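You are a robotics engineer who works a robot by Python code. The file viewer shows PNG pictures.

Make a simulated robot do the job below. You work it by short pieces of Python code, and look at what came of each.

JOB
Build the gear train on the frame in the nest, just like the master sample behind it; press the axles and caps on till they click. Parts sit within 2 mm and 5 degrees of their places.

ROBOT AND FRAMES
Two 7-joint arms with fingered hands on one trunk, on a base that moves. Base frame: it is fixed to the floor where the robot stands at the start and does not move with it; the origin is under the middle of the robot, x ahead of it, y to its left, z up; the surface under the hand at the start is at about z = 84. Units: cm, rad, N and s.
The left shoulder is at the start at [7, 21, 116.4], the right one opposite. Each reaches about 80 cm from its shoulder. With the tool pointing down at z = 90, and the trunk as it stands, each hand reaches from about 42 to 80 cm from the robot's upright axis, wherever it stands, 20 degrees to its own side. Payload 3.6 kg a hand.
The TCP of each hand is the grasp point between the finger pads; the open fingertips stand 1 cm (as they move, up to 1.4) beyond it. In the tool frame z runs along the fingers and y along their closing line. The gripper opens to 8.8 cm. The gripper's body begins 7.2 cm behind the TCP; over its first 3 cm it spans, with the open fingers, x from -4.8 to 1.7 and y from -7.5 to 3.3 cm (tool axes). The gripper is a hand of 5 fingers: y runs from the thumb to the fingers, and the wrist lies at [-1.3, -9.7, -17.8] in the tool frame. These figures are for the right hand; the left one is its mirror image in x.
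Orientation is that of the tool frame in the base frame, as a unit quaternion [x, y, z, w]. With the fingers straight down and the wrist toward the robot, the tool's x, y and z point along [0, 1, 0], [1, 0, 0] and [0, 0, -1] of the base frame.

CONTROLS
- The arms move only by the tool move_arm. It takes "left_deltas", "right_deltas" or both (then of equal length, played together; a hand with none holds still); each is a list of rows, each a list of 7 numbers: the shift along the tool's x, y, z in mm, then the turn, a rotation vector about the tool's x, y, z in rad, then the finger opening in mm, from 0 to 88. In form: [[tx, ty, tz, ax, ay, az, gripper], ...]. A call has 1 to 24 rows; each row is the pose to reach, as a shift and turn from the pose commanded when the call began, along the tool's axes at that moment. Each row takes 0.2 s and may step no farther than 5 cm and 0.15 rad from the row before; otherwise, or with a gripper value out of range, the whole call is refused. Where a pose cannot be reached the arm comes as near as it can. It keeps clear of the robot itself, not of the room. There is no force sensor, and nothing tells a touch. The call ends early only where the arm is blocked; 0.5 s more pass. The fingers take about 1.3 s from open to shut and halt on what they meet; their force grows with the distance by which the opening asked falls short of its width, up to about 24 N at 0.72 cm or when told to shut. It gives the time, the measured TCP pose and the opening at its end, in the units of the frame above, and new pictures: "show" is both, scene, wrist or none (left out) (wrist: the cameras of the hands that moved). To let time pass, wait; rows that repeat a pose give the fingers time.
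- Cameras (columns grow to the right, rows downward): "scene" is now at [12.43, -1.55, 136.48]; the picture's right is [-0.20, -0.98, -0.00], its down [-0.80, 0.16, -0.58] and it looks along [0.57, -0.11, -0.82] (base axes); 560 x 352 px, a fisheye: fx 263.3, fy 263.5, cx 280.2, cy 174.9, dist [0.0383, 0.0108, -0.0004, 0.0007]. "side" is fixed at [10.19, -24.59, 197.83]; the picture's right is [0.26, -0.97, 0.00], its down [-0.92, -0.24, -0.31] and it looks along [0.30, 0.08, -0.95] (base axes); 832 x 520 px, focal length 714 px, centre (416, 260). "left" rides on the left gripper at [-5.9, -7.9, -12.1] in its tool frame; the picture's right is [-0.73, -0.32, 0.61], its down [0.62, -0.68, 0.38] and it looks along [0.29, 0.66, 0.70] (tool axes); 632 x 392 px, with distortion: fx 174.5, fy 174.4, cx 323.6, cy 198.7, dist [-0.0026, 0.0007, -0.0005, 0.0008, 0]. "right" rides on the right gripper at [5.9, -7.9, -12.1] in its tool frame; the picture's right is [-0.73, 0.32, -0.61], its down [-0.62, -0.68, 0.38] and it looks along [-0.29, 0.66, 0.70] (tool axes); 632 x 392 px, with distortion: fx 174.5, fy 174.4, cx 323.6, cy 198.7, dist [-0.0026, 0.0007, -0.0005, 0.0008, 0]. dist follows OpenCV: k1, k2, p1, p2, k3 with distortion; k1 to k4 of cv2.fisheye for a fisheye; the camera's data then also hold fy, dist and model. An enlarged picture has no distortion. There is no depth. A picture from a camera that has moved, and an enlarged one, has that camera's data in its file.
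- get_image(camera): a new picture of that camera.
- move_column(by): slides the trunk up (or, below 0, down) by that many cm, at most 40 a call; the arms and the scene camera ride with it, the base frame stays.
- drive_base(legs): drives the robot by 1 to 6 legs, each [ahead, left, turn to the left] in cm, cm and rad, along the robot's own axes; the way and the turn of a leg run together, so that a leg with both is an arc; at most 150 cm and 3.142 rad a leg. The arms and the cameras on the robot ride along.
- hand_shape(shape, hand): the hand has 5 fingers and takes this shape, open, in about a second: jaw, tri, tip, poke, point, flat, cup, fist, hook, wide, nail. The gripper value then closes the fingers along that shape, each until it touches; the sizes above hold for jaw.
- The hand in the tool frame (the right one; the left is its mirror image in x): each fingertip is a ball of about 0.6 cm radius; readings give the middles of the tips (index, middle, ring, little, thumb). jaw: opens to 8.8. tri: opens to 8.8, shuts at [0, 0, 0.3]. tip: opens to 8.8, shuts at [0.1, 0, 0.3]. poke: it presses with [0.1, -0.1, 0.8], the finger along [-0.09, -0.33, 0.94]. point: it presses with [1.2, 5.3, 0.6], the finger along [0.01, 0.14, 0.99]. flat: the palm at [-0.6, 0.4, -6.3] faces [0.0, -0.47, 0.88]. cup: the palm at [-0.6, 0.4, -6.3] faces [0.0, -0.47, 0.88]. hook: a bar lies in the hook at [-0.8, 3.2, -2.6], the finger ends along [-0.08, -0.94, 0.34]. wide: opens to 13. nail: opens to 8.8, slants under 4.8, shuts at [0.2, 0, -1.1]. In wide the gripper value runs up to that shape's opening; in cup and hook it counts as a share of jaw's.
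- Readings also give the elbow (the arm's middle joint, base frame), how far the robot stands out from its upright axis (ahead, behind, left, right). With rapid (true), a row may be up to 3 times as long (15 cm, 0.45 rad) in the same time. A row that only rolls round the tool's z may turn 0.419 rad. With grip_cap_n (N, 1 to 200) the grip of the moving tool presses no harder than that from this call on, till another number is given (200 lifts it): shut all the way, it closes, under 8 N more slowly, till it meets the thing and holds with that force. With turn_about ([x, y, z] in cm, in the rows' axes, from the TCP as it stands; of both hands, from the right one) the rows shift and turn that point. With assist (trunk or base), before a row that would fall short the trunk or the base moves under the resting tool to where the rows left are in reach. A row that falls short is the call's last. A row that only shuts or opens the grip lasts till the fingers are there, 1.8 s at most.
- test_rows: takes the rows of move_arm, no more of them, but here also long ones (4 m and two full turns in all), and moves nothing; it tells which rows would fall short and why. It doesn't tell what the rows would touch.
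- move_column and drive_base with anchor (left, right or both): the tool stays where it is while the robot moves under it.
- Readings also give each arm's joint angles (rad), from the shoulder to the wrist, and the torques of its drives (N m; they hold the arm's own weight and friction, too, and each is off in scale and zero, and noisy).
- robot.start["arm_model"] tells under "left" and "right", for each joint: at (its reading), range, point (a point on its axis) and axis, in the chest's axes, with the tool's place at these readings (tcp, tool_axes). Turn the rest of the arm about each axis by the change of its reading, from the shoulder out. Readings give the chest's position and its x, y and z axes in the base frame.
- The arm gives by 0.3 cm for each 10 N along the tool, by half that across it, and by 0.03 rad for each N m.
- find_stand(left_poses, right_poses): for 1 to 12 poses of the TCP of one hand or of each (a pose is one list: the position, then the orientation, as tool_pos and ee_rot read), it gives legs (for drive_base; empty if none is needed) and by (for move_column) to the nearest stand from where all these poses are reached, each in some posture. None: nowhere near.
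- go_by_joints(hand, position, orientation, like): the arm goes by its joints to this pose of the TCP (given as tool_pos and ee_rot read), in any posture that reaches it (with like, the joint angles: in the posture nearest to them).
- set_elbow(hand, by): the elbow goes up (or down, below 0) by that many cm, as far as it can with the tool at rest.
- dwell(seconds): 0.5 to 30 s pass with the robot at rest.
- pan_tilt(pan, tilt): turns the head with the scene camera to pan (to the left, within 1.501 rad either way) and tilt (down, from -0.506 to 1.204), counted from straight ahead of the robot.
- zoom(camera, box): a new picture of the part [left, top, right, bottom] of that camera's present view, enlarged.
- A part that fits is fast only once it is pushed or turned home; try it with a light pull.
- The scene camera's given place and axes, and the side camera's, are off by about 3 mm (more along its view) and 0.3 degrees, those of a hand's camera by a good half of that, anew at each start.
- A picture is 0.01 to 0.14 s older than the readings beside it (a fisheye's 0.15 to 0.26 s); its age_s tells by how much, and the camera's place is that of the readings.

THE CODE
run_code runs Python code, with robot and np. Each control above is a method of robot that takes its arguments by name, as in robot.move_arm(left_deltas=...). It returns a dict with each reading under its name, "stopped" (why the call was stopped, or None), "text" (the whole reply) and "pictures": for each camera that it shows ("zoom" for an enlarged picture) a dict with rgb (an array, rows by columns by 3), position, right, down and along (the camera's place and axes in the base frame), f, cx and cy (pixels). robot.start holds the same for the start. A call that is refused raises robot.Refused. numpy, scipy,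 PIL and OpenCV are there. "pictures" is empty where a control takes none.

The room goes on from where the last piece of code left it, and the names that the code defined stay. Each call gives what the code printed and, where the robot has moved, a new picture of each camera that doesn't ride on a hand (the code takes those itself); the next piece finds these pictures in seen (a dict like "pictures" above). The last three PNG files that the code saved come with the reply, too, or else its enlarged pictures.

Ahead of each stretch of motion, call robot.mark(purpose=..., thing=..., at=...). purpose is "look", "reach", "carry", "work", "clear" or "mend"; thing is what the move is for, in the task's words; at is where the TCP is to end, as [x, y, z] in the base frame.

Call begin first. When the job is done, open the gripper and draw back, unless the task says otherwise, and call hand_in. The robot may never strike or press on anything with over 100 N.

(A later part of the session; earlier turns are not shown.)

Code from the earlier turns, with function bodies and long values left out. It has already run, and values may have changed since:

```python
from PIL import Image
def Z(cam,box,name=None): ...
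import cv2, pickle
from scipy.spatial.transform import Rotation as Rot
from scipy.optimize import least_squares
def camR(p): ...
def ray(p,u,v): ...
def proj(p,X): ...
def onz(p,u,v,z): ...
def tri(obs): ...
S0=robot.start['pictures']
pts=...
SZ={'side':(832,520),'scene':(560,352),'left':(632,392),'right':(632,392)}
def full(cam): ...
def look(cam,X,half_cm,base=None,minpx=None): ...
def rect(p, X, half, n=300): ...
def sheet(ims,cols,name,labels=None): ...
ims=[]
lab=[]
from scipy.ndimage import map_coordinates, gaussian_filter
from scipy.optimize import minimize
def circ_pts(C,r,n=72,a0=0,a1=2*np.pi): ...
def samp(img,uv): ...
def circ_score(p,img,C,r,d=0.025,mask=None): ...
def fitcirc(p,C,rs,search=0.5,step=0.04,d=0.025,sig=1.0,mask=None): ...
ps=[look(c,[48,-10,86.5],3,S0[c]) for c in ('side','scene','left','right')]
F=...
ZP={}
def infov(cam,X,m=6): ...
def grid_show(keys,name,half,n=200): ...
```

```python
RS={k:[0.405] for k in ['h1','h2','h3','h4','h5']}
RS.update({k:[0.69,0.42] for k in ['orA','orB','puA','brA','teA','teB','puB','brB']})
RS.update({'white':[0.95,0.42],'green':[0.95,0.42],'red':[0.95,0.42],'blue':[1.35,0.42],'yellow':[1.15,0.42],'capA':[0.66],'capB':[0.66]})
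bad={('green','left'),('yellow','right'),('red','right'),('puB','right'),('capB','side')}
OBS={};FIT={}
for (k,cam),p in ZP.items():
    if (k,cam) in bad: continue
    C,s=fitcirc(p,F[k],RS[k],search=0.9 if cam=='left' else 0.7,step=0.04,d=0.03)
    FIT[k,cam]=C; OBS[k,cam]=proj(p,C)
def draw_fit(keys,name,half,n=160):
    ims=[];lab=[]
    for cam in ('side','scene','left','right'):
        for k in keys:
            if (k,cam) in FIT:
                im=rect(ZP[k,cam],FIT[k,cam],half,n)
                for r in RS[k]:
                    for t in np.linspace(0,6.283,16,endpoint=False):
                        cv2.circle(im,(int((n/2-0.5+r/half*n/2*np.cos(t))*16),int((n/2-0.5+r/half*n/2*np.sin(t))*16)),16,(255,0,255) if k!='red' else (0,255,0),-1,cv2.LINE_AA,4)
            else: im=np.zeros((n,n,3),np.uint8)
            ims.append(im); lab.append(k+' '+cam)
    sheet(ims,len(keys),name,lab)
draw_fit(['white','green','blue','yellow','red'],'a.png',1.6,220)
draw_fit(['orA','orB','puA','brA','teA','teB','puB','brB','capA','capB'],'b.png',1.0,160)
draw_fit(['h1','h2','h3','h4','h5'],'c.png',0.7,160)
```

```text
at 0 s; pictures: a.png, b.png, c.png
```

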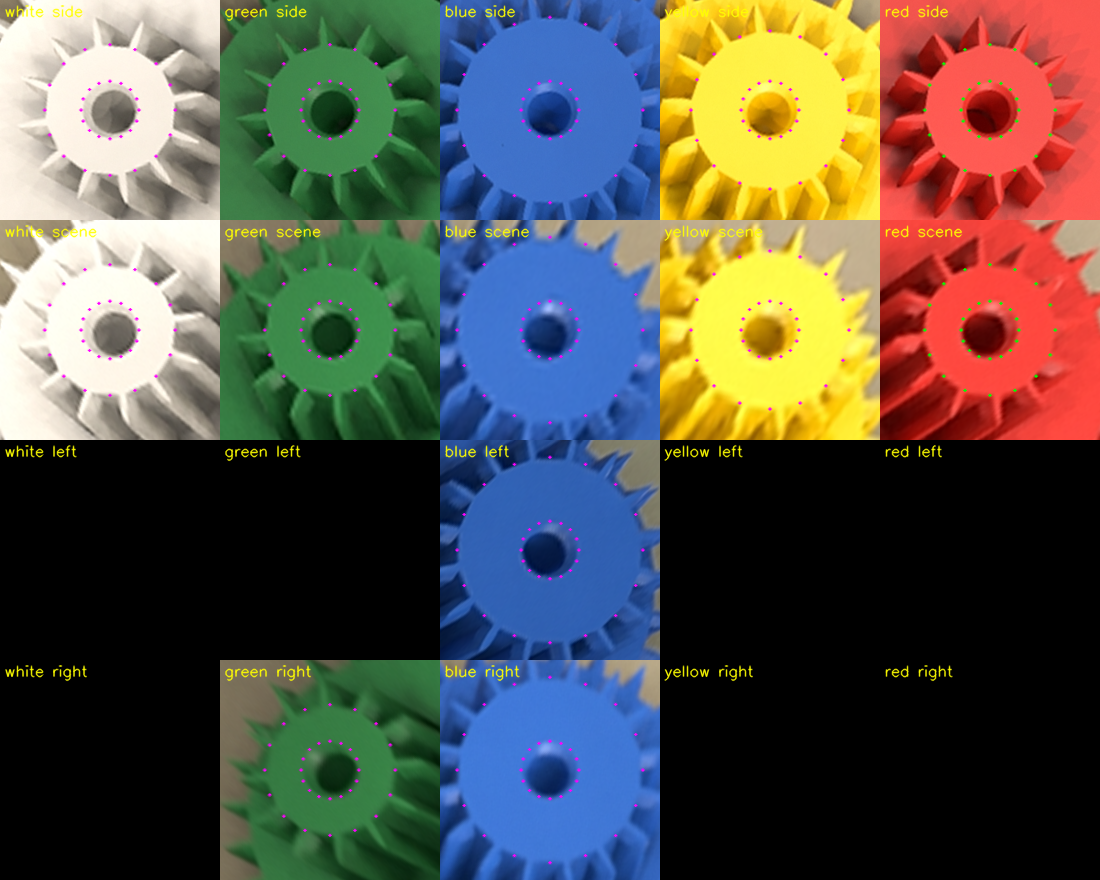

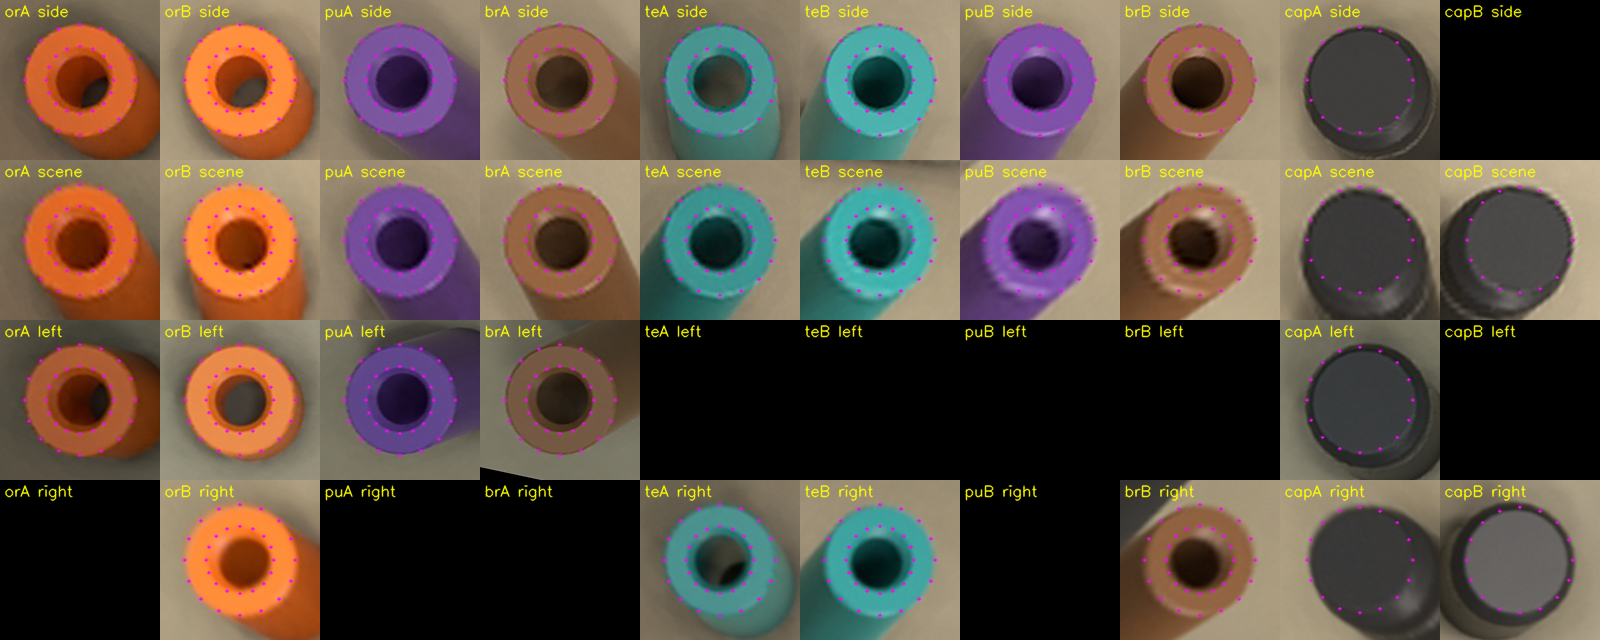

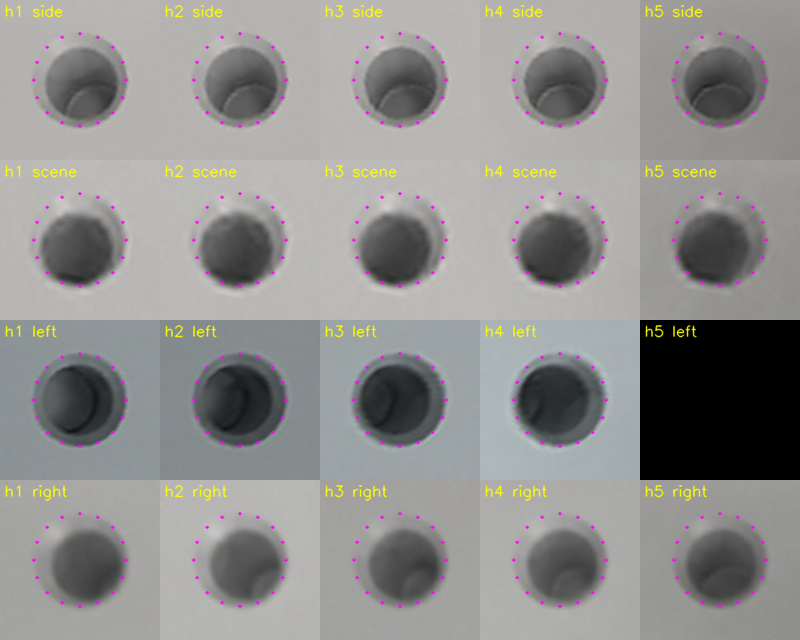

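```python
cams=['side','scene','left','right']
def corr(p,e):
    R=camR(p); q=dict(p)
    q['position']=p['position']+R.T@e[:3]
    R2=Rot.from_rotvec(e[3:]).as_matrix().T@R
    q['right'],q['down'],q['along']=R2
    return q
keys=list(F)
sigp={'side':[.3,.3,.5],'scene':[.3,.3,.5],'left':[.17,.17,.25],'right':[.17,.17,.25]}
sigr={'side':.005,'scene':.005,'left':.0035,'right':.0035}
def resid(x,verbose=False):
    E={c:x[6*i:6*i+6] for i,c in enumerate(cams)}; P={k:x[24+3*i:27+3*i] for i,k in enumerate(keys)}
    r=[]
    for c in cams: r+=list(E[c][:3]/sigp[c])+list(E[c][3:]/sigr[c])
    for (k,c),uv in OBS.items():
        q=corr(ZP[k,c],E[c]); z=(camR(q)@(P[k]-q['position']))[2]
        e=(proj(q,P[k])-uv)/q['f']*z
        s=0.03 if k.startswith('cap') else 0.012
        r+=list(e/s)
        if verbose: print(k,c,e)
    for a,b,d in (('h1','h2',3.8),('h2','h3',4.4),('h3','h4',4.0),('h4','h5',4.2)):
        r.append((np.linalg.norm(P[a]-P[b])-d)/0.01); r.append((P[a][2]-P[b][2])/0.01)
    for a,b in (('orA','orB'),('puA','puB'),('brA','brB'),('teA','teB'),('capA','capB'),('white','green'),('green','blue'),('blue','yellow'),('yellow','red')):
        r.append((P[a][2]-P[b][2])/0.01)
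    return np.array(r)
x0=np.r_[np.zeros(24),np.concatenate([F[k] for k in keys])]
s=least_squares(resid,x0,loss='soft_l1')
E={c:s.x[6*i:6*i+6] for i,c in enumerate(cams)}; P={k:s.x[24+3*i:27+3*i] for i,k in enumerate(keys)}
print(s.cost); 
for c in cams: print(c,E[c][:3],np.degrees(E[c][3:]))
for k in keys: print(k,P[k])
rr=resid(s.x); print(np.abs(rr).max(), rr.std())
cov=np.linalg.inv(s.jac.T@s.jac); print(np.sqrt(np.diag(cov))[:30])
```

```text
7.6908763060105585
side [-0.115 -0.038  0.308] [-0.113 -0.058 -0.15 ]
scene [-0.01   0.446  0.27 ] [-0.046 -0.159 -0.086]
left [-0.13  -0.151  0.092] [-0.024 -0.085  0.148]
right [ 0.027  0.133 -0.142] [-0.051 -0.093  0.034]
h1 [48.975 -5.331 86.331]
h2 [48.737 -9.122 86.331]
h3 [ 48.465 -13.514  86.331]
h4 [ 48.217 -17.508  86.331]
h5 [ 47.96  -21.698  86.331]
white [46.173 37.816 85.913]
green [57.933 20.245 85.914]
blue [ 70.004 -37.826  85.916]
yellow [ 74.295 -48.216  85.919]
red [ 46.975 -52.348  85.919]
orA [51.299 23.742 84.996]
orB [53.246  7.411 84.996]
puA [42.817 18.908 85.899]
brA [41.824 13.266 87.71 ]
teA [ 38.793 -21.013  86.796]
teB [ 55.322 -46.151  86.796]
puB [ 65.376 -59.591  85.899]
brB [ 58.591 -64.601  87.709]
capA [58.173 10.255 85.506]
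capB [ 41.094 -35.542  85.505]
1.4861565831337826 0.32141874162553036
[0.192 0.192 0.195 0.002 0.002 0.002 0.14  0.152 0.184 0.001 0.001 0.002 0.157 0.15  0.175 0.002 0.002 0.002 0.133 0.15  0.18  0.002 0.001 0.002
 0.176 0.146 0.177 0.175 0.145 0.177]
at 0 s; pictures: none, as the robot has not moved
```

```python
def cfull(cam):
    return corr(full(cam),E[cam])
def clook(cam,X,half,base=None):
    b=base if base is not None else cfull(cam)
    return corr(look(cam,X,half,b),E[cam])
def vrect(p,X,hw,z0,z1,res=0.02,grid=False):
    # view on the vertical plane through X facing the camera
    X=np.asarray(X,float); d=X-p['position']; d[2]=0; d/=np.linalg.norm(d)
    a=np.array([d[1],-d[0],0])
    s=np.arange(-hw,hw,res)+res/2; z=np.arange(z1,z0,-res)-res/2
    G=X[None,None]*[1,1,0]+s[None,:,None]*a+z[:,None,None]*np.array([0,0,1.])
    uv=(proj(p,G)-0.5).astype(np.float32)
    im=cv2.remap(p['rgb'],uv[...,0],uv[...,1],cv2.INTER_CUBIC)
    if grid:
        for zz in np.arange(np.ceil(z0*2)/2,z1,0.5):
            y=int((z1-zz)/res); cv2.line(im,(0,y),(12 if zz%1 else 22,y),(255,0,255),1)
            if zz%1==0: cv2.putText(im,'%d'%zz,(24,y+4),0,0.4,(255,0,255),1,cv2.LINE_AA)
        for y in range(0,im.shape[0],12): im[y:y+3,im.shape[1]//2]=(255,0,255)
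    return im
C0={c:corr(S0[c],E[c]) for c in cams}
X=onz(C0['side'],626,222,85.7); print(X)
pa=clook('side',X+[0,0,3],11,C0['side']); pb=clook('scene',X+[0,0,3],11,C0['scene']); pc=clook('right',X+[0,0,3],11,C0['right'])
for p,n in ((pa,'a.png'),(pb,'b.png'),(pc,'c.png')): Image.fromarray(p['rgb']).save(n)
```

```text
[ 60.621 -47.269  85.7  ]
at 0 s; pictures: a.png, b.png, c.png
```

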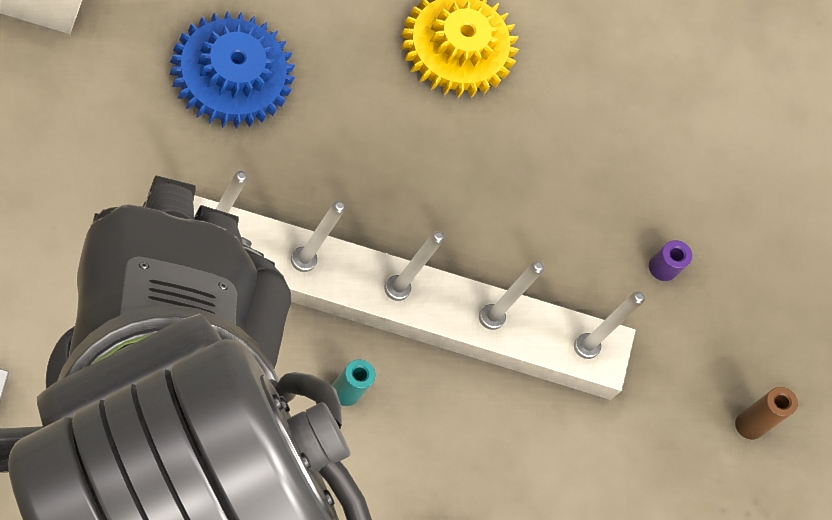

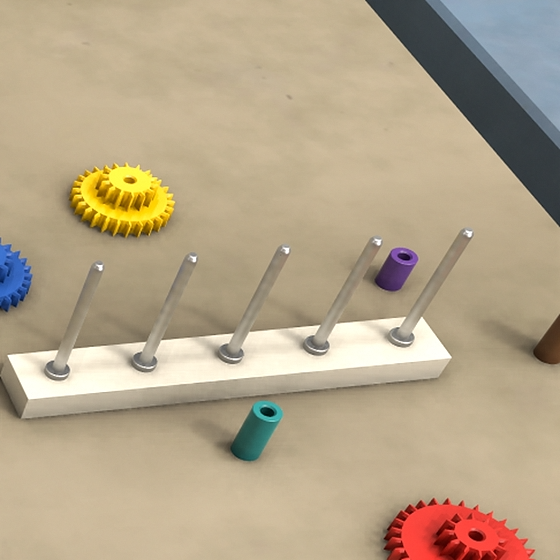

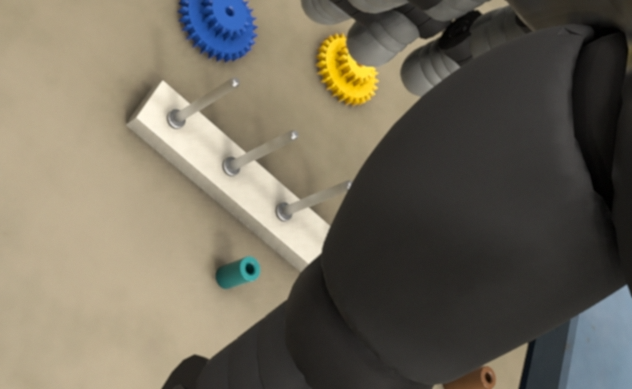

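```python
ta=[(241,176),(339,206),(439,237),(539,267),(640,297)]; tb=[(99,265),(193,256),(285,248),(377,240),(468,232)]
AX=[]
for a,b in zip(ta,tb):
    X,res=tri([(pa,*a),(pb,*b)]); print(X,res); AX.append(X)
ims=[];ims2=[]
for X in AX:
    p=clook('scene',X-[0,0,3],4.5,C0['scene']); ims.append(vrect(p,X,1.5,84,93.5,0.015,True))
    p=clook('side',X-[0,0,3],3,C0['side']); ims2.append(vrect(p,X,1.5,84,93.5,0.015,True))
sheet(ims,5,'a.png'); sheet(ims2,5,'b.png')
```

```text
[ 60.974 -38.317  92.09 ] [0.012 0.012]
[ 60.659 -42.786  92.148] [0.008 0.008]
[ 60.418 -47.323  92.063] [0.026 0.026]
[ 60.156 -51.835  92.038] [0.013 0.013]
[ 59.91  -56.358  92.005] [0.001 0.001]
at 0 s; pictures: a.png, b.png
```

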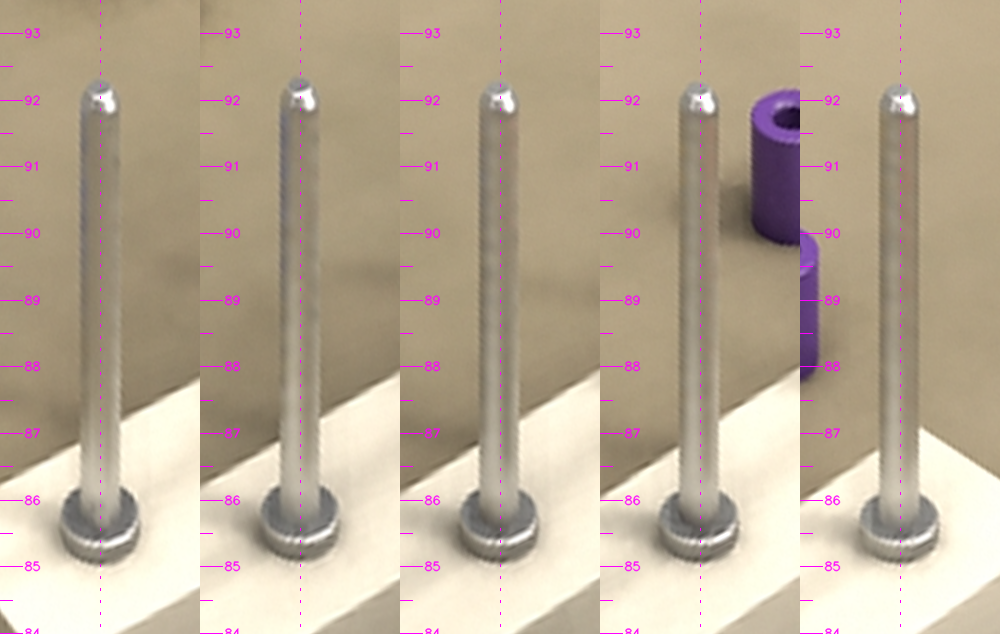

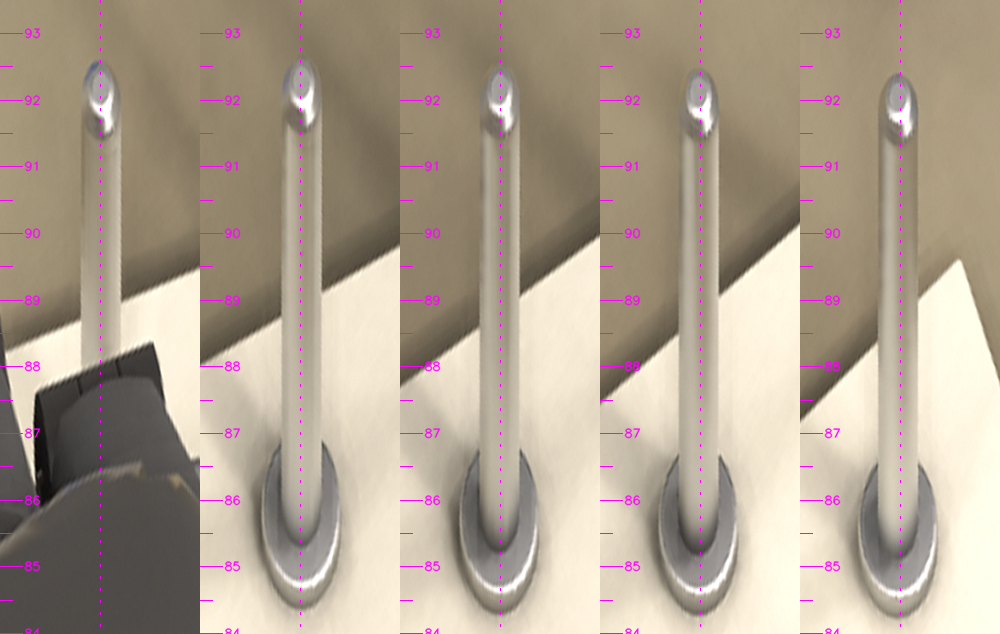

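```python
U=(P['h5']-P['h1']); U[2]=0; U/=np.linalg.norm(U); V=np.array([-U[1],U[0],0])
print(U,V,np.degrees(np.arctan2(V[1],V[0])))
ims=[]
for X in (P['h1']-U*4.2,P['h5']+U*4.0):
    for c in ('scene','side','left','right'):
        if infov(c,X+[0,0,3]):
            p=clook(c,X+[0,0,4],4.5,C0[c]); ims.append(vrect(p,X,1.5,85,95.5,0.015,True))
sheet(ims,8,'a.png')
X=onz(C0['scene'],175,131,86.8); print(X)
ims=[]
for c in ('scene','side','left','right'):
    p=clook(c,X,14,C0[c]); im=rect(p,X,15,1500)[550:950]; ims.append(im)
sheet(ims,1,'b.png')
XB=X
```

```text
[-0.062 -0.998  0.   ] [ 0.998 -0.062  0.   ] -3.5476358494536604
[66.739 17.588 86.8  ]
at 0 s; pictures: a.png, b.png
```

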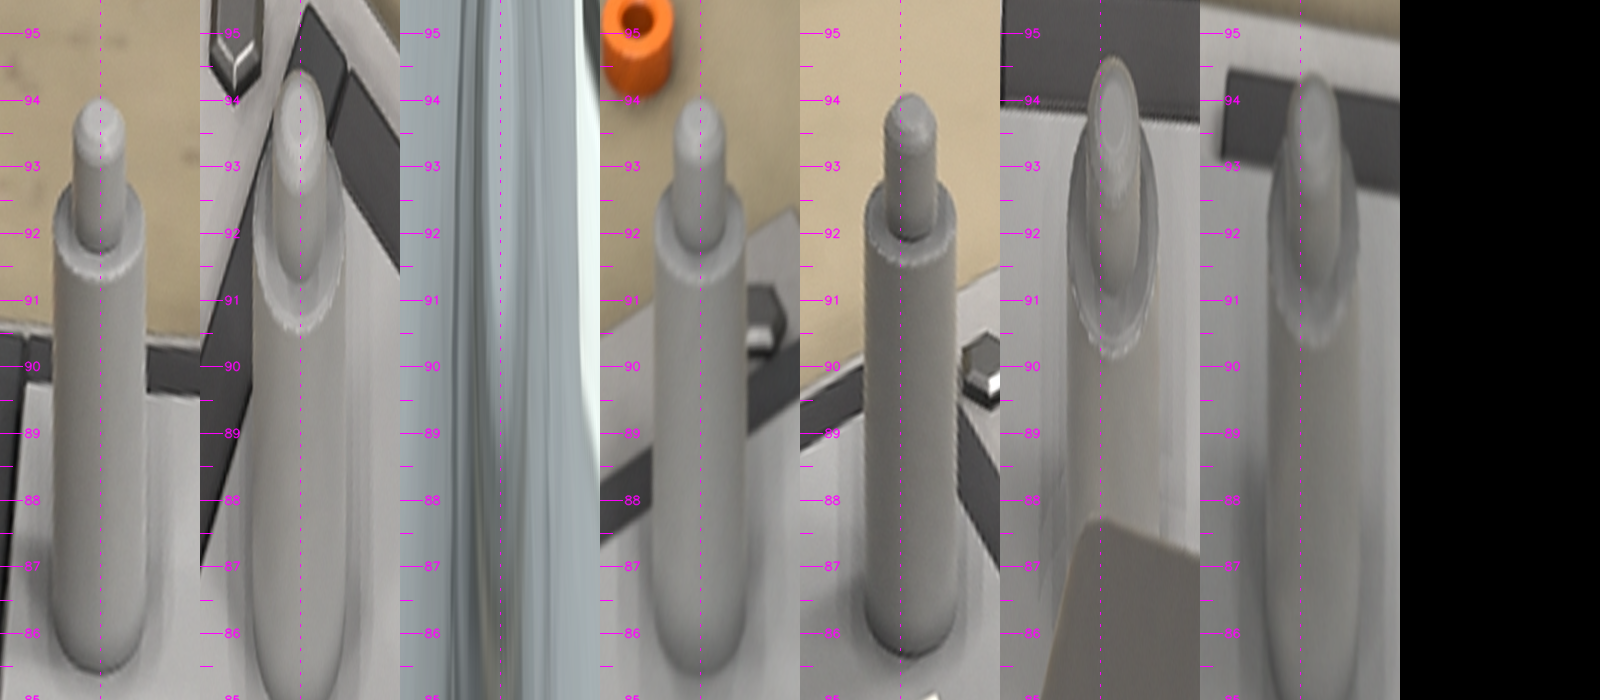

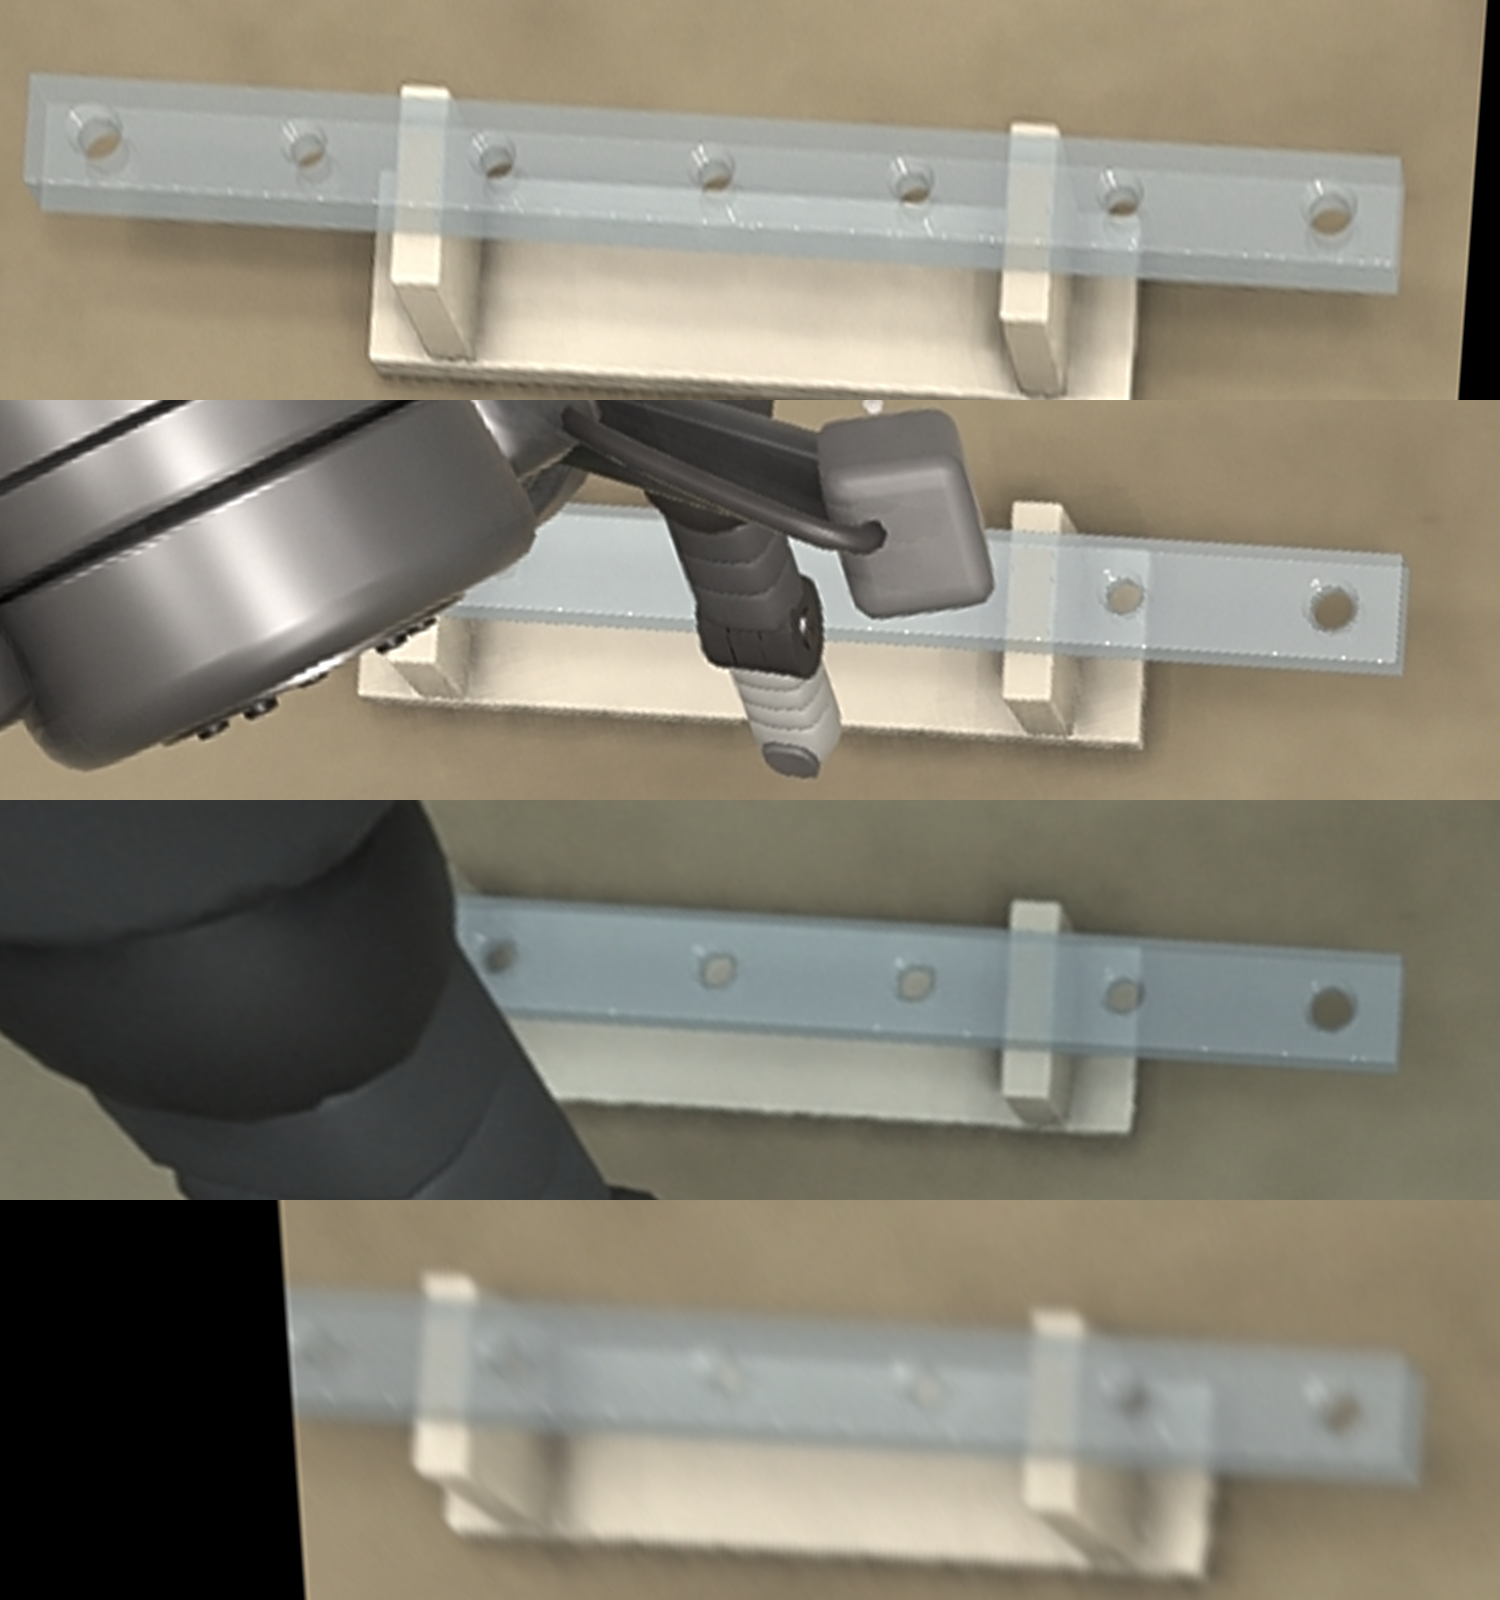

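```python
P['p0']=P['h1']-U*4.2; P['p6']=P['h5']+U*4.2
R0=np.array([[0,1,0],[1,0,0],[0,0,-1.]]).T
def Ryaw(deg): return Rot.from_euler('z',deg,degrees=True).as_matrix()@R0
LAST=robot.start
def meas(h,r=None):
    r=r or LAST
    return np.array(r[h+'_tool_pos'],float),Rot.from_quat(r[h+'_ee_rot']).as_matrix()
CMD={h:[meas(h)[0],meas(h)[1],88.] for h in ('left','right')}
print(repr(robot.start['right_tool_pos']),repr(robot.start['right_ee_rot']))
def rows_from(h,poses):
    p0,Rc,_=CMD[h]
    return [[*map(float,Rc.T@(np.asarray(p)-p0)*10),*map(float,Rot.from_matrix(Rc.T@R).as_rotvec()),float(g)] for p,R,g in poses]
robot.mark(purpose='reach',thing='axle',at=[59.9,-56.4,90.0])
LAST=robot.hand_shape(shape='tip',hand='right')
print(LAST['text'])
for yaw in (-10,10,25):
  for X in ([59.9,-56.4,90],[61,-38.3,90],[49,-5.3,91],[48,-21.7,91]):
    t=robot.test_rows(right_deltas=rows_from('right',[(np.array(X)+[0,0,8],Ryaw(yaw),30),(X,Ryaw(yaw),30)]))
    print(yaw,X,t['text'])
```

```text
[41.14, -31.93, 115.56] [0.707, 0.707, 0.0, -0.001]
clock: 0.9
left_tool_pos: [56.48, 6.69, 113.46]
left_ee_rot: [0.707, 0.707, 0.0, -0.002]
left_opening: 8.75
left_shape: jaw
left_fingertips: [[-0.47, 4.93, 0.19], [0.87, 4.98, 0.33], [2.26, 4.98, 0.02], [3.61, 4.83, -1.64], [-0.02, -4.99, 0.1]]
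left_joint angles: [1.986, 0.513, -1.641, 1.681, 1.347, -1.414, 1.192]
left_joint torques: [13.37, -0.6, 4.97, -2.12, -0.4, 0.08, 0.03]
left_elbow: [32.81, 33.67, 127.67]
right_tool_pos: [41.09, -31.88, 115.58]
right_ee_rot: [0.707, 0.707, 0.0, -0.001]
right_opening: 8.84
right_shape: tip
right_fingertips: [[0.05, 4.96, 0.16], [-0.77, -0.25, -3.47], [-2.12, -0.7, -4.24], [-3.09, -0.74, -4.69], [-0.04, -4.93, 0.16]]
right_joint angles: [0.188, 1.93, 0.258, 2.215, 1.707, -1.203, 0.749]
right_joint torques: [4.78, 9.23, 5.09, -3.32, -0.24, 0.44, 0.06]
right_elbow: [7.79, -49.76, 128.41]
trunk travel left (down, up): [-70.0, 24.0]
robot x, y, heading: [-0.03, -0.34, -0.002]
stands out: [62.9, 26.7, 39.8, 57.3]
chest position: [0.3, -0.17, 116.34]
chest axes: [[1.0, 0.0, -0.0023], [0.0, 1.0, 0.0009], [0.0023, -0.0009, 1.0]]
head pan, tilt: [-0.197, 0.951]
-10 [59.9, -56.4, 90] right hand would fall short: row 2 (row 2: joint 1, 5 at its end (1 is at the shoulder); short by 0.8 cm and 0.0 rad; another posture of the arm reaches the last pose; with assist the robot looks for a place from which the rows are in reach)
right fingertips at the last pose, as now bent (base frame): [[64.7, -57.2, 89.9], [59.5, -57.0, 93.6], [58.8, -58.3, 94.3], [58.7, -59.2, 94.8], [55.0, -55.4, 90.0]]
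-10 [61, -38.3, 90] every row is in reach
right fingertips at the last pose, as now bent (base frame): [[65.8, -39.1, 89.9], [60.6, -38.9, 93.5], [59.9, -40.2, 94.2], [59.8, -41.1, 94.8], [56.1, -37.3, 89.9]]
-10 [49, -5.3, 91] right hand would fall short: row 1, 2 (row 1: joint 1, 2 at its end (1 is at the shoulder); short by 3.8 cm and 0.017 rad; another posture of the arm reaches the last pose; with assist the robot looks for a place from which the rows are in reach)
right fingertips at the last pose, as now bent (base frame): [[53.8, -6.0, 90.8], [48.6, -5.9, 94.5], [47.9, -7.1, 95.2], [47.8, -8.1, 95.7], [44.1, -4.3, 90.9]]
-10 [48, -21.7, 91] every row is in reach
right fingertips at the last pose, as now bent (base frame): [[52.8, -22.4, 90.8], [47.6, -22.3, 94.5], [46.9, -23.5, 95.2], [46.8, -24.5, 95.7], [43.1, -20.7, 90.9]]
10 [59.9, -56.4, 90] right hand would fall short: row 2 (row 2: joint 1, 5 at its end (1 is at the shoulder); short by 7.1 cm and 0.0 rad; another posture of the arm reaches the last pose; with assist the robot looks for a place from which the rows are in reach)
right fingertips at the last pose, as now bent (base frame): [[64.7, -55.5, 89.9], [59.7, -57.1, 93.6], [59.6, -58.5, 94.3], [59.7, -59.5, 94.8], [55.0, -57.2, 90.0]]
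10 [61, -38.3, 90] every row is in reach
right fingertips at the last pose, as now bent (base frame): [[65.8, -37.4, 89.9], [60.8, -39.0, 93.5], [60.7, -40.4, 94.3], [60.8, -41.4, 94.8], [56.1, -39.1, 89.9]]
10 [49, -5.3, 91] right hand would fall short: row 1, 2 (row 1: joint 1, 2 at its end (1 is at the shoulder); short by 0.8 cm and 0.0 rad; another posture of the arm reaches the last pose; with assist the robot looks for a place from which the rows are in reach)
right fingertips at the last pose, as now bent (base frame): [[53.8, -4.3, 90.8], [48.8, -6.0, 94.5], [48.7, -7.4, 95.2], [48.8, -8.4, 95.7], [44.1, -6.1, 90.9]]
10 [48, -21.7, 91] every row is in reach
right fingertips at the last pose, as now bent (base frame): [[52.8, -20.7, 90.8], [47.8, -22.4, 94.5], [47.7, -23.8, 95.2], [47.8, -24.8, 95.7], [43.1, -22.5, 90.9]]
25 [59.9, -56.4, 90] right hand would fall short: row 1, 2 (row 1: joint 1, 5 at its end (1 is at the shoulder); short by 2.1 cm and 0.035 rad; the last pose is in reach with the trunk moved by -10.0 cm; with assist the robot looks for a place from which the rows are in reach)
right fingertips at the last pose, as now bent (base frame): [[64.3, -54.2, 89.9], [60.0, -57.2, 93.6], [60.1, -58.5, 94.3], [60.6, -59.4, 94.8], [55.4, -58.4, 90.0]]
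25 [61, -38.3, 90] every row is in reach
right fingertips at the last pose, as now bent (base frame): [[65.4, -36.1, 89.9], [61.1, -39.1, 93.5], [61.2, -40.4, 94.3], [61.7, -41.3, 94.8], [56.5, -40.3, 89.9]]
25 [49, -5.3, 91] right hand would fall short: row 2 (row 2: joint 1, 2 at its end (1 is at the shoulder); short by 4.8 cm and 0.0 rad; another posture of the arm reaches the last pose; with assist the robot looks for a place from which the rows are in reach)
right fingertips at the last pose, as now bent (base frame): [[53.4, -3.1, 90.8], [49.1, -6.0, 94.5], [49.2, -7.4, 95.2], [49.7, -8.3, 95.7], [44.5, -7.3, 90.9]]
25 [48, -21.7, 91] every row is in reach
right fingertips at the last pose, as now bent (base frame): [[52.4, -19.5, 90.8], [48.1, -22.4, 94.5], [48.2, -23.8, 95.2], [48.7, -24.7, 95.7], [43.5, -23.7, 90.9]]
at 1 s; pictures: scene, side
```

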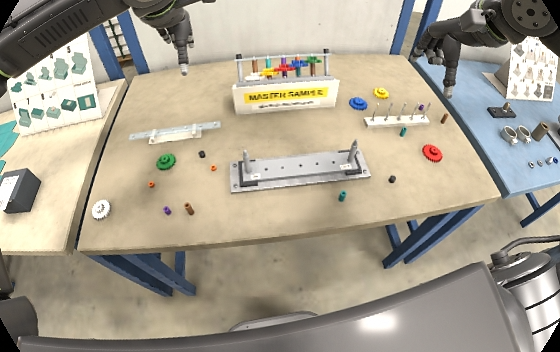

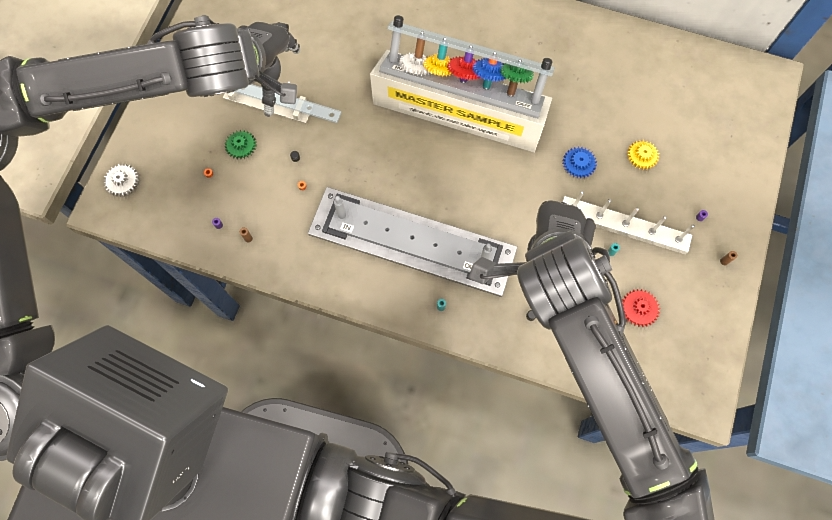

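```python
AM=robot.start['arm_model']
def fk(h,q,allp=False):
    m=AM[h]; R=np.eye(3); t=np.zeros(3); pts_=[]; axs=[]
    for i in range(7):
        a=np.array(m['axis'][i]); a=a/np.linalg.norm(a); p=np.array(m['point'][i])
        pts_.append(R@p+t); axs.append(R@a)
        Ri=Rot.from_rotvec(a*(q[i]-m['at'][i])).as_matrix()
        t=R@(p-Ri@p)+t; R=R@Ri
    pos=R@np.array(m['tcp'])+t; Rt=R@np.array(m['tool_axes']).T
    return (pos,Rt,np.array(pts_),np.array(axs)) if allp else (pos,Rt)
CH=np.array(robot.start['chest position']); CR=np.array(robot.start['chest axes']).T
for h in ('left','right'):
    p,R=fk(h,robot.start[h+'_joint angles']); print(CR@p+CH,robot.start[h+'_tool_pos'])
def ik(h,X,Rt,q0,dz=0,iters=60,center=0.0):
    lo,hi=np.array(AM[h]['range']).T; q=np.array(q0,float)
    Xc=CR.T@(np.array(X)-CH-[0,0,dz]); Rc=CR.T@Rt
    for _ in range(iters):
        p,R,pp,aa=fk(h,q,True)
        e=np.r_[(Xc-p)/30,Rot.from_matrix(Rc@R.T).as_rotvec()]
        J=np.r_[np.cross(aa,p-pp).T/30,aa.T]
        Jp=J.T@np.linalg.inv(J@J.T+1e-4*np.eye(6))
        u=(q-(lo+hi)/2)/((hi-lo)/2)
        dq=Jp@e+(np.eye(7)-Jp@J)@(-center*np.sign(u)*np.abs(u)**5)
        n=np.abs(dq).max(); q=np.clip(q+dq*min(1,0.3/max(n,1e-9)),lo,hi)
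    return q,np.linalg.norm(e),np.minimum(q-lo,hi-q).min(),CR@pp[3]+CH+[0,0,dz]
for dz in (0,-10):
  for X in ([59.9,-56.4,90],[49,-5.3,91],[48,-21.7,91],[74.3,-48.2,86],[38.8,-21,86]):
    for yaw in (-30,0,30,60):
        q,e,mg,el=ik('right',X,Ryaw(yaw),robot.start['right_joint angles'],dz,120,0.5)
        print(dz,X,yaw,q.round(2),round(e,3),round(mg,2),el.round(0))
```

```text
[ 56.252   6.699 113.498] [56.44, 6.68, 113.42]
[ 40.984 -31.839 115.536] [41.14, -31.93, 115.56]
0 [59.9, -56.4, 90] -30 [-1.15  2.24  0.36  1.05  1.9  -0.42  0.63] 0.043 0.0 [ 26. -45. 122.]
0 [59.9, -56.4, 90] 0 [-1.15  2.1   0.71  0.89  2.47 -0.57 -0.57] 0.394 0.0 [ 24. -47. 121.]
0 [59.9, -56.4, 90] 30 [-1.15  2.11  0.99  0.6   2.7  -1.03 -1.3 ] 0.792 0.0 [ 24. -46. 122.]
0 [59.9, -56.4, 90] 60 [-1.15  2.27  1.19  0.17  2.71 -1.41 -1.84] 1.018 0.0 [ 24. -46. 123.]
0 [49, -5.3, 91] -30 [-1.14  2.57  0.83  2.01  1.19 -1.25  2.43] 0.581 0.0 [ 32. -36. 126.]
0 [49, -5.3, 91] 0 [-1.15  2.57  0.84  2.07  0.9  -1.03  2.  ] 0.326 0.0 [ 32. -36. 126.]
0 [49, -5.3, 91] 30 [-1.14  2.57  0.8   2.04  0.85 -0.64  1.47] 0.133 0.0 [ 32. -36. 126.]
0 [49, -5.3, 91] 60 [-1.15  2.57  0.77  1.9   1.56 -0.29  0.3 ] 0.07 0.0 [ 32. -36. 125.]
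0 [48, -21.7, 91] -30 [-1.01  2.5   0.61  2.17  0.95 -1.13  2.21] 0.0 0.07 [ 30. -38. 128.]
0 [48, -21.7, 91] 0 [-0.94  2.34  0.51  2.2   0.73 -0.79  1.76] 0.0 0.21 [ 27. -42. 127.]
0 [48, -21.7, 91] 30 [-0.88  2.27  0.41  2.11  0.93 -0.35  1.07] 0.0 0.27 [ 25. -44. 127.]
0 [48, -21.7, 91] 60 [-1.01  2.17  0.59  1.92  2.17 -0.41 -0.66] 0.0 0.14 [ 24. -45. 124.]
0 [74.3, -48.2, 86] -30 [-1.15  2.5   0.62  0.71  1.95 -0.53  0.66] 1.071 0.0 [ 32. -36. 125.]
0 [74.3, -48.2, 86] 0 [-1.15  2.4   0.96  0.57  2.39 -0.6  -0.44] 1.136 0.0 [ 30. -40. 125.]
0 [74.3, -48.2, 86] 30 [-1.15  2.38  1.29  0.39  2.52 -0.98 -1.2 ] 1.387 0.0 [ 29. -40. 125.]
0 [74.3, -48.2, 86] 60 [-1.15  2.33  1.29  0.48  2.63 -1.22 -1.68] 1.488 0.0 [ 31. -38. 126.]
0 [38.8, -21, 86] -30 [-1.15  2.52  0.54  2.43  0.69 -1.32  2.55] 0.001 0.0 [ 32. -38. 125.]
0 [38.8, -21, 86] 0 [-1.07  2.31  0.4   2.46  0.34 -1.02  2.09] 0.0 0.05 [ 27. -43. 124.]
0 [38.8, -21, 86] 30 [-0.95  2.17  0.27  2.38  0.25 -0.54  1.58] 0.0 0.14 [ 23. -46. 125.]
0 [38.8, -21, 86] 60 [ 0.66  1.31 -1.03  2.21  1.35 -0.79 -0.25] 0.0 0.3 [ 14. -50. 109.]
-10 [59.9, -56.4, 90] -30 [-0.93  2.18  0.42  1.1   1.84 -0.66  0.56] 0.0 0.22 [ 24. -46. 115.]
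-10 [59.9, -56.4, 90] 0 [-1.11  2.11  0.69  0.88  2.32 -0.77 -0.44] 0.0 0.05 [ 24. -46. 112.]
-10 [59.9, -56.4, 90] 30 [-1.15  2.2   1.13  0.4   2.5  -1.26 -1.2 ] 0.542 0.0 [ 26. -44. 113.]
-10 [59.9, -56.4, 90] 60 [-1.15  2.34  1.41  0.03  2.4  -1.41 -1.73] 0.824 0.0 [ 26. -44. 114.]
-10 [49, -5.3, 91] -30 [-0.9   2.57  0.92  2.01  1.44 -1.26  2.22] 0.469 0.0 [ 29. -36. 122.]
-10 [49, -5.3, 91] 0 [-0.94  2.57  0.96  2.09  1.22 -1.05  1.76] 0.214 0.0 [ 30. -36. 121.]
-10 [49, -5.3, 91] 30 [-0.95  2.57  0.93  2.07  1.28 -0.71  1.14] 0.014 0.0 [ 30. -36. 121.]
-10 [49, -5.3, 91] 60 [-0.99  2.52  0.92  1.93  1.89 -0.52  0.06] 0.0 0.04 [ 30. -37. 119.]
-10 [48, -21.7, 91] -30 [-0.72  2.46  0.64  2.21  1.25 -1.15  1.98] 0.0 0.11 [ 25. -39. 124.]
-10 [48, -21.7, 91] 0 [-0.66  2.27  0.57  2.24  1.16 -0.85  1.43] 0.0 0.28 [ 22. -44. 121.]
-10 [48, -21.7, 91] 30 [-0.63  2.17  0.5   2.14  1.54 -0.56  0.54] 0.0 0.38 [ 20. -46. 120.]
-10 [48, -21.7, 91] 60 [-0.8   2.11  0.67  1.94  2.19 -0.68 -0.55] 0.0 0.36 [ 21. -47. 117.]
-10 [74.3, -48.2, 86] -30 [-1.15  2.5   0.76  0.63  1.94 -0.73  0.53] 0.841 0.0 [ 32. -36. 116.]
-10 [74.3, -48.2, 86] 0 [-1.15  2.52  1.12  0.3   2.3  -0.86 -0.48] 0.76 0.0 [ 30. -40. 115.]
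-10 [74.3, -48.2, 86] 30 [-1.15  2.53  1.38  0.11  2.42 -1.19 -1.18] 1.015 0.0 [ 30. -40. 116.]
-10 [74.3, -48.2, 86] 60 [-1.15  2.4   1.49  0.35  2.4  -1.31 -1.54] 1.187 0.0 [ 32. -36. 117.]
-10 [38.8, -21, 86] -30 [-0.76  2.45  0.57  2.51  1.03 -1.26  2.35] 0.052 0.0 [ 26. -39. 123.]
-10 [38.8, -21, 86] 0 [-0.64  2.2   0.41  2.51  0.79 -0.98  1.78] 0.118 0.0 [ 21. -45. 120.]
-10 [38.8, -21, 86] 30 [-0.51  2.03  0.26  2.48  1.   -0.6   0.98] 0.0 0.03 [ 16. -48. 117.]
-10 [38.8, -21, 86] 60 [-0.57  1.97  0.33  2.31  1.83 -0.51 -0.28] 0.0 0.2 [ 16. -49. 116.]
at 1 s; pictures: none, as the robot has not moved
```

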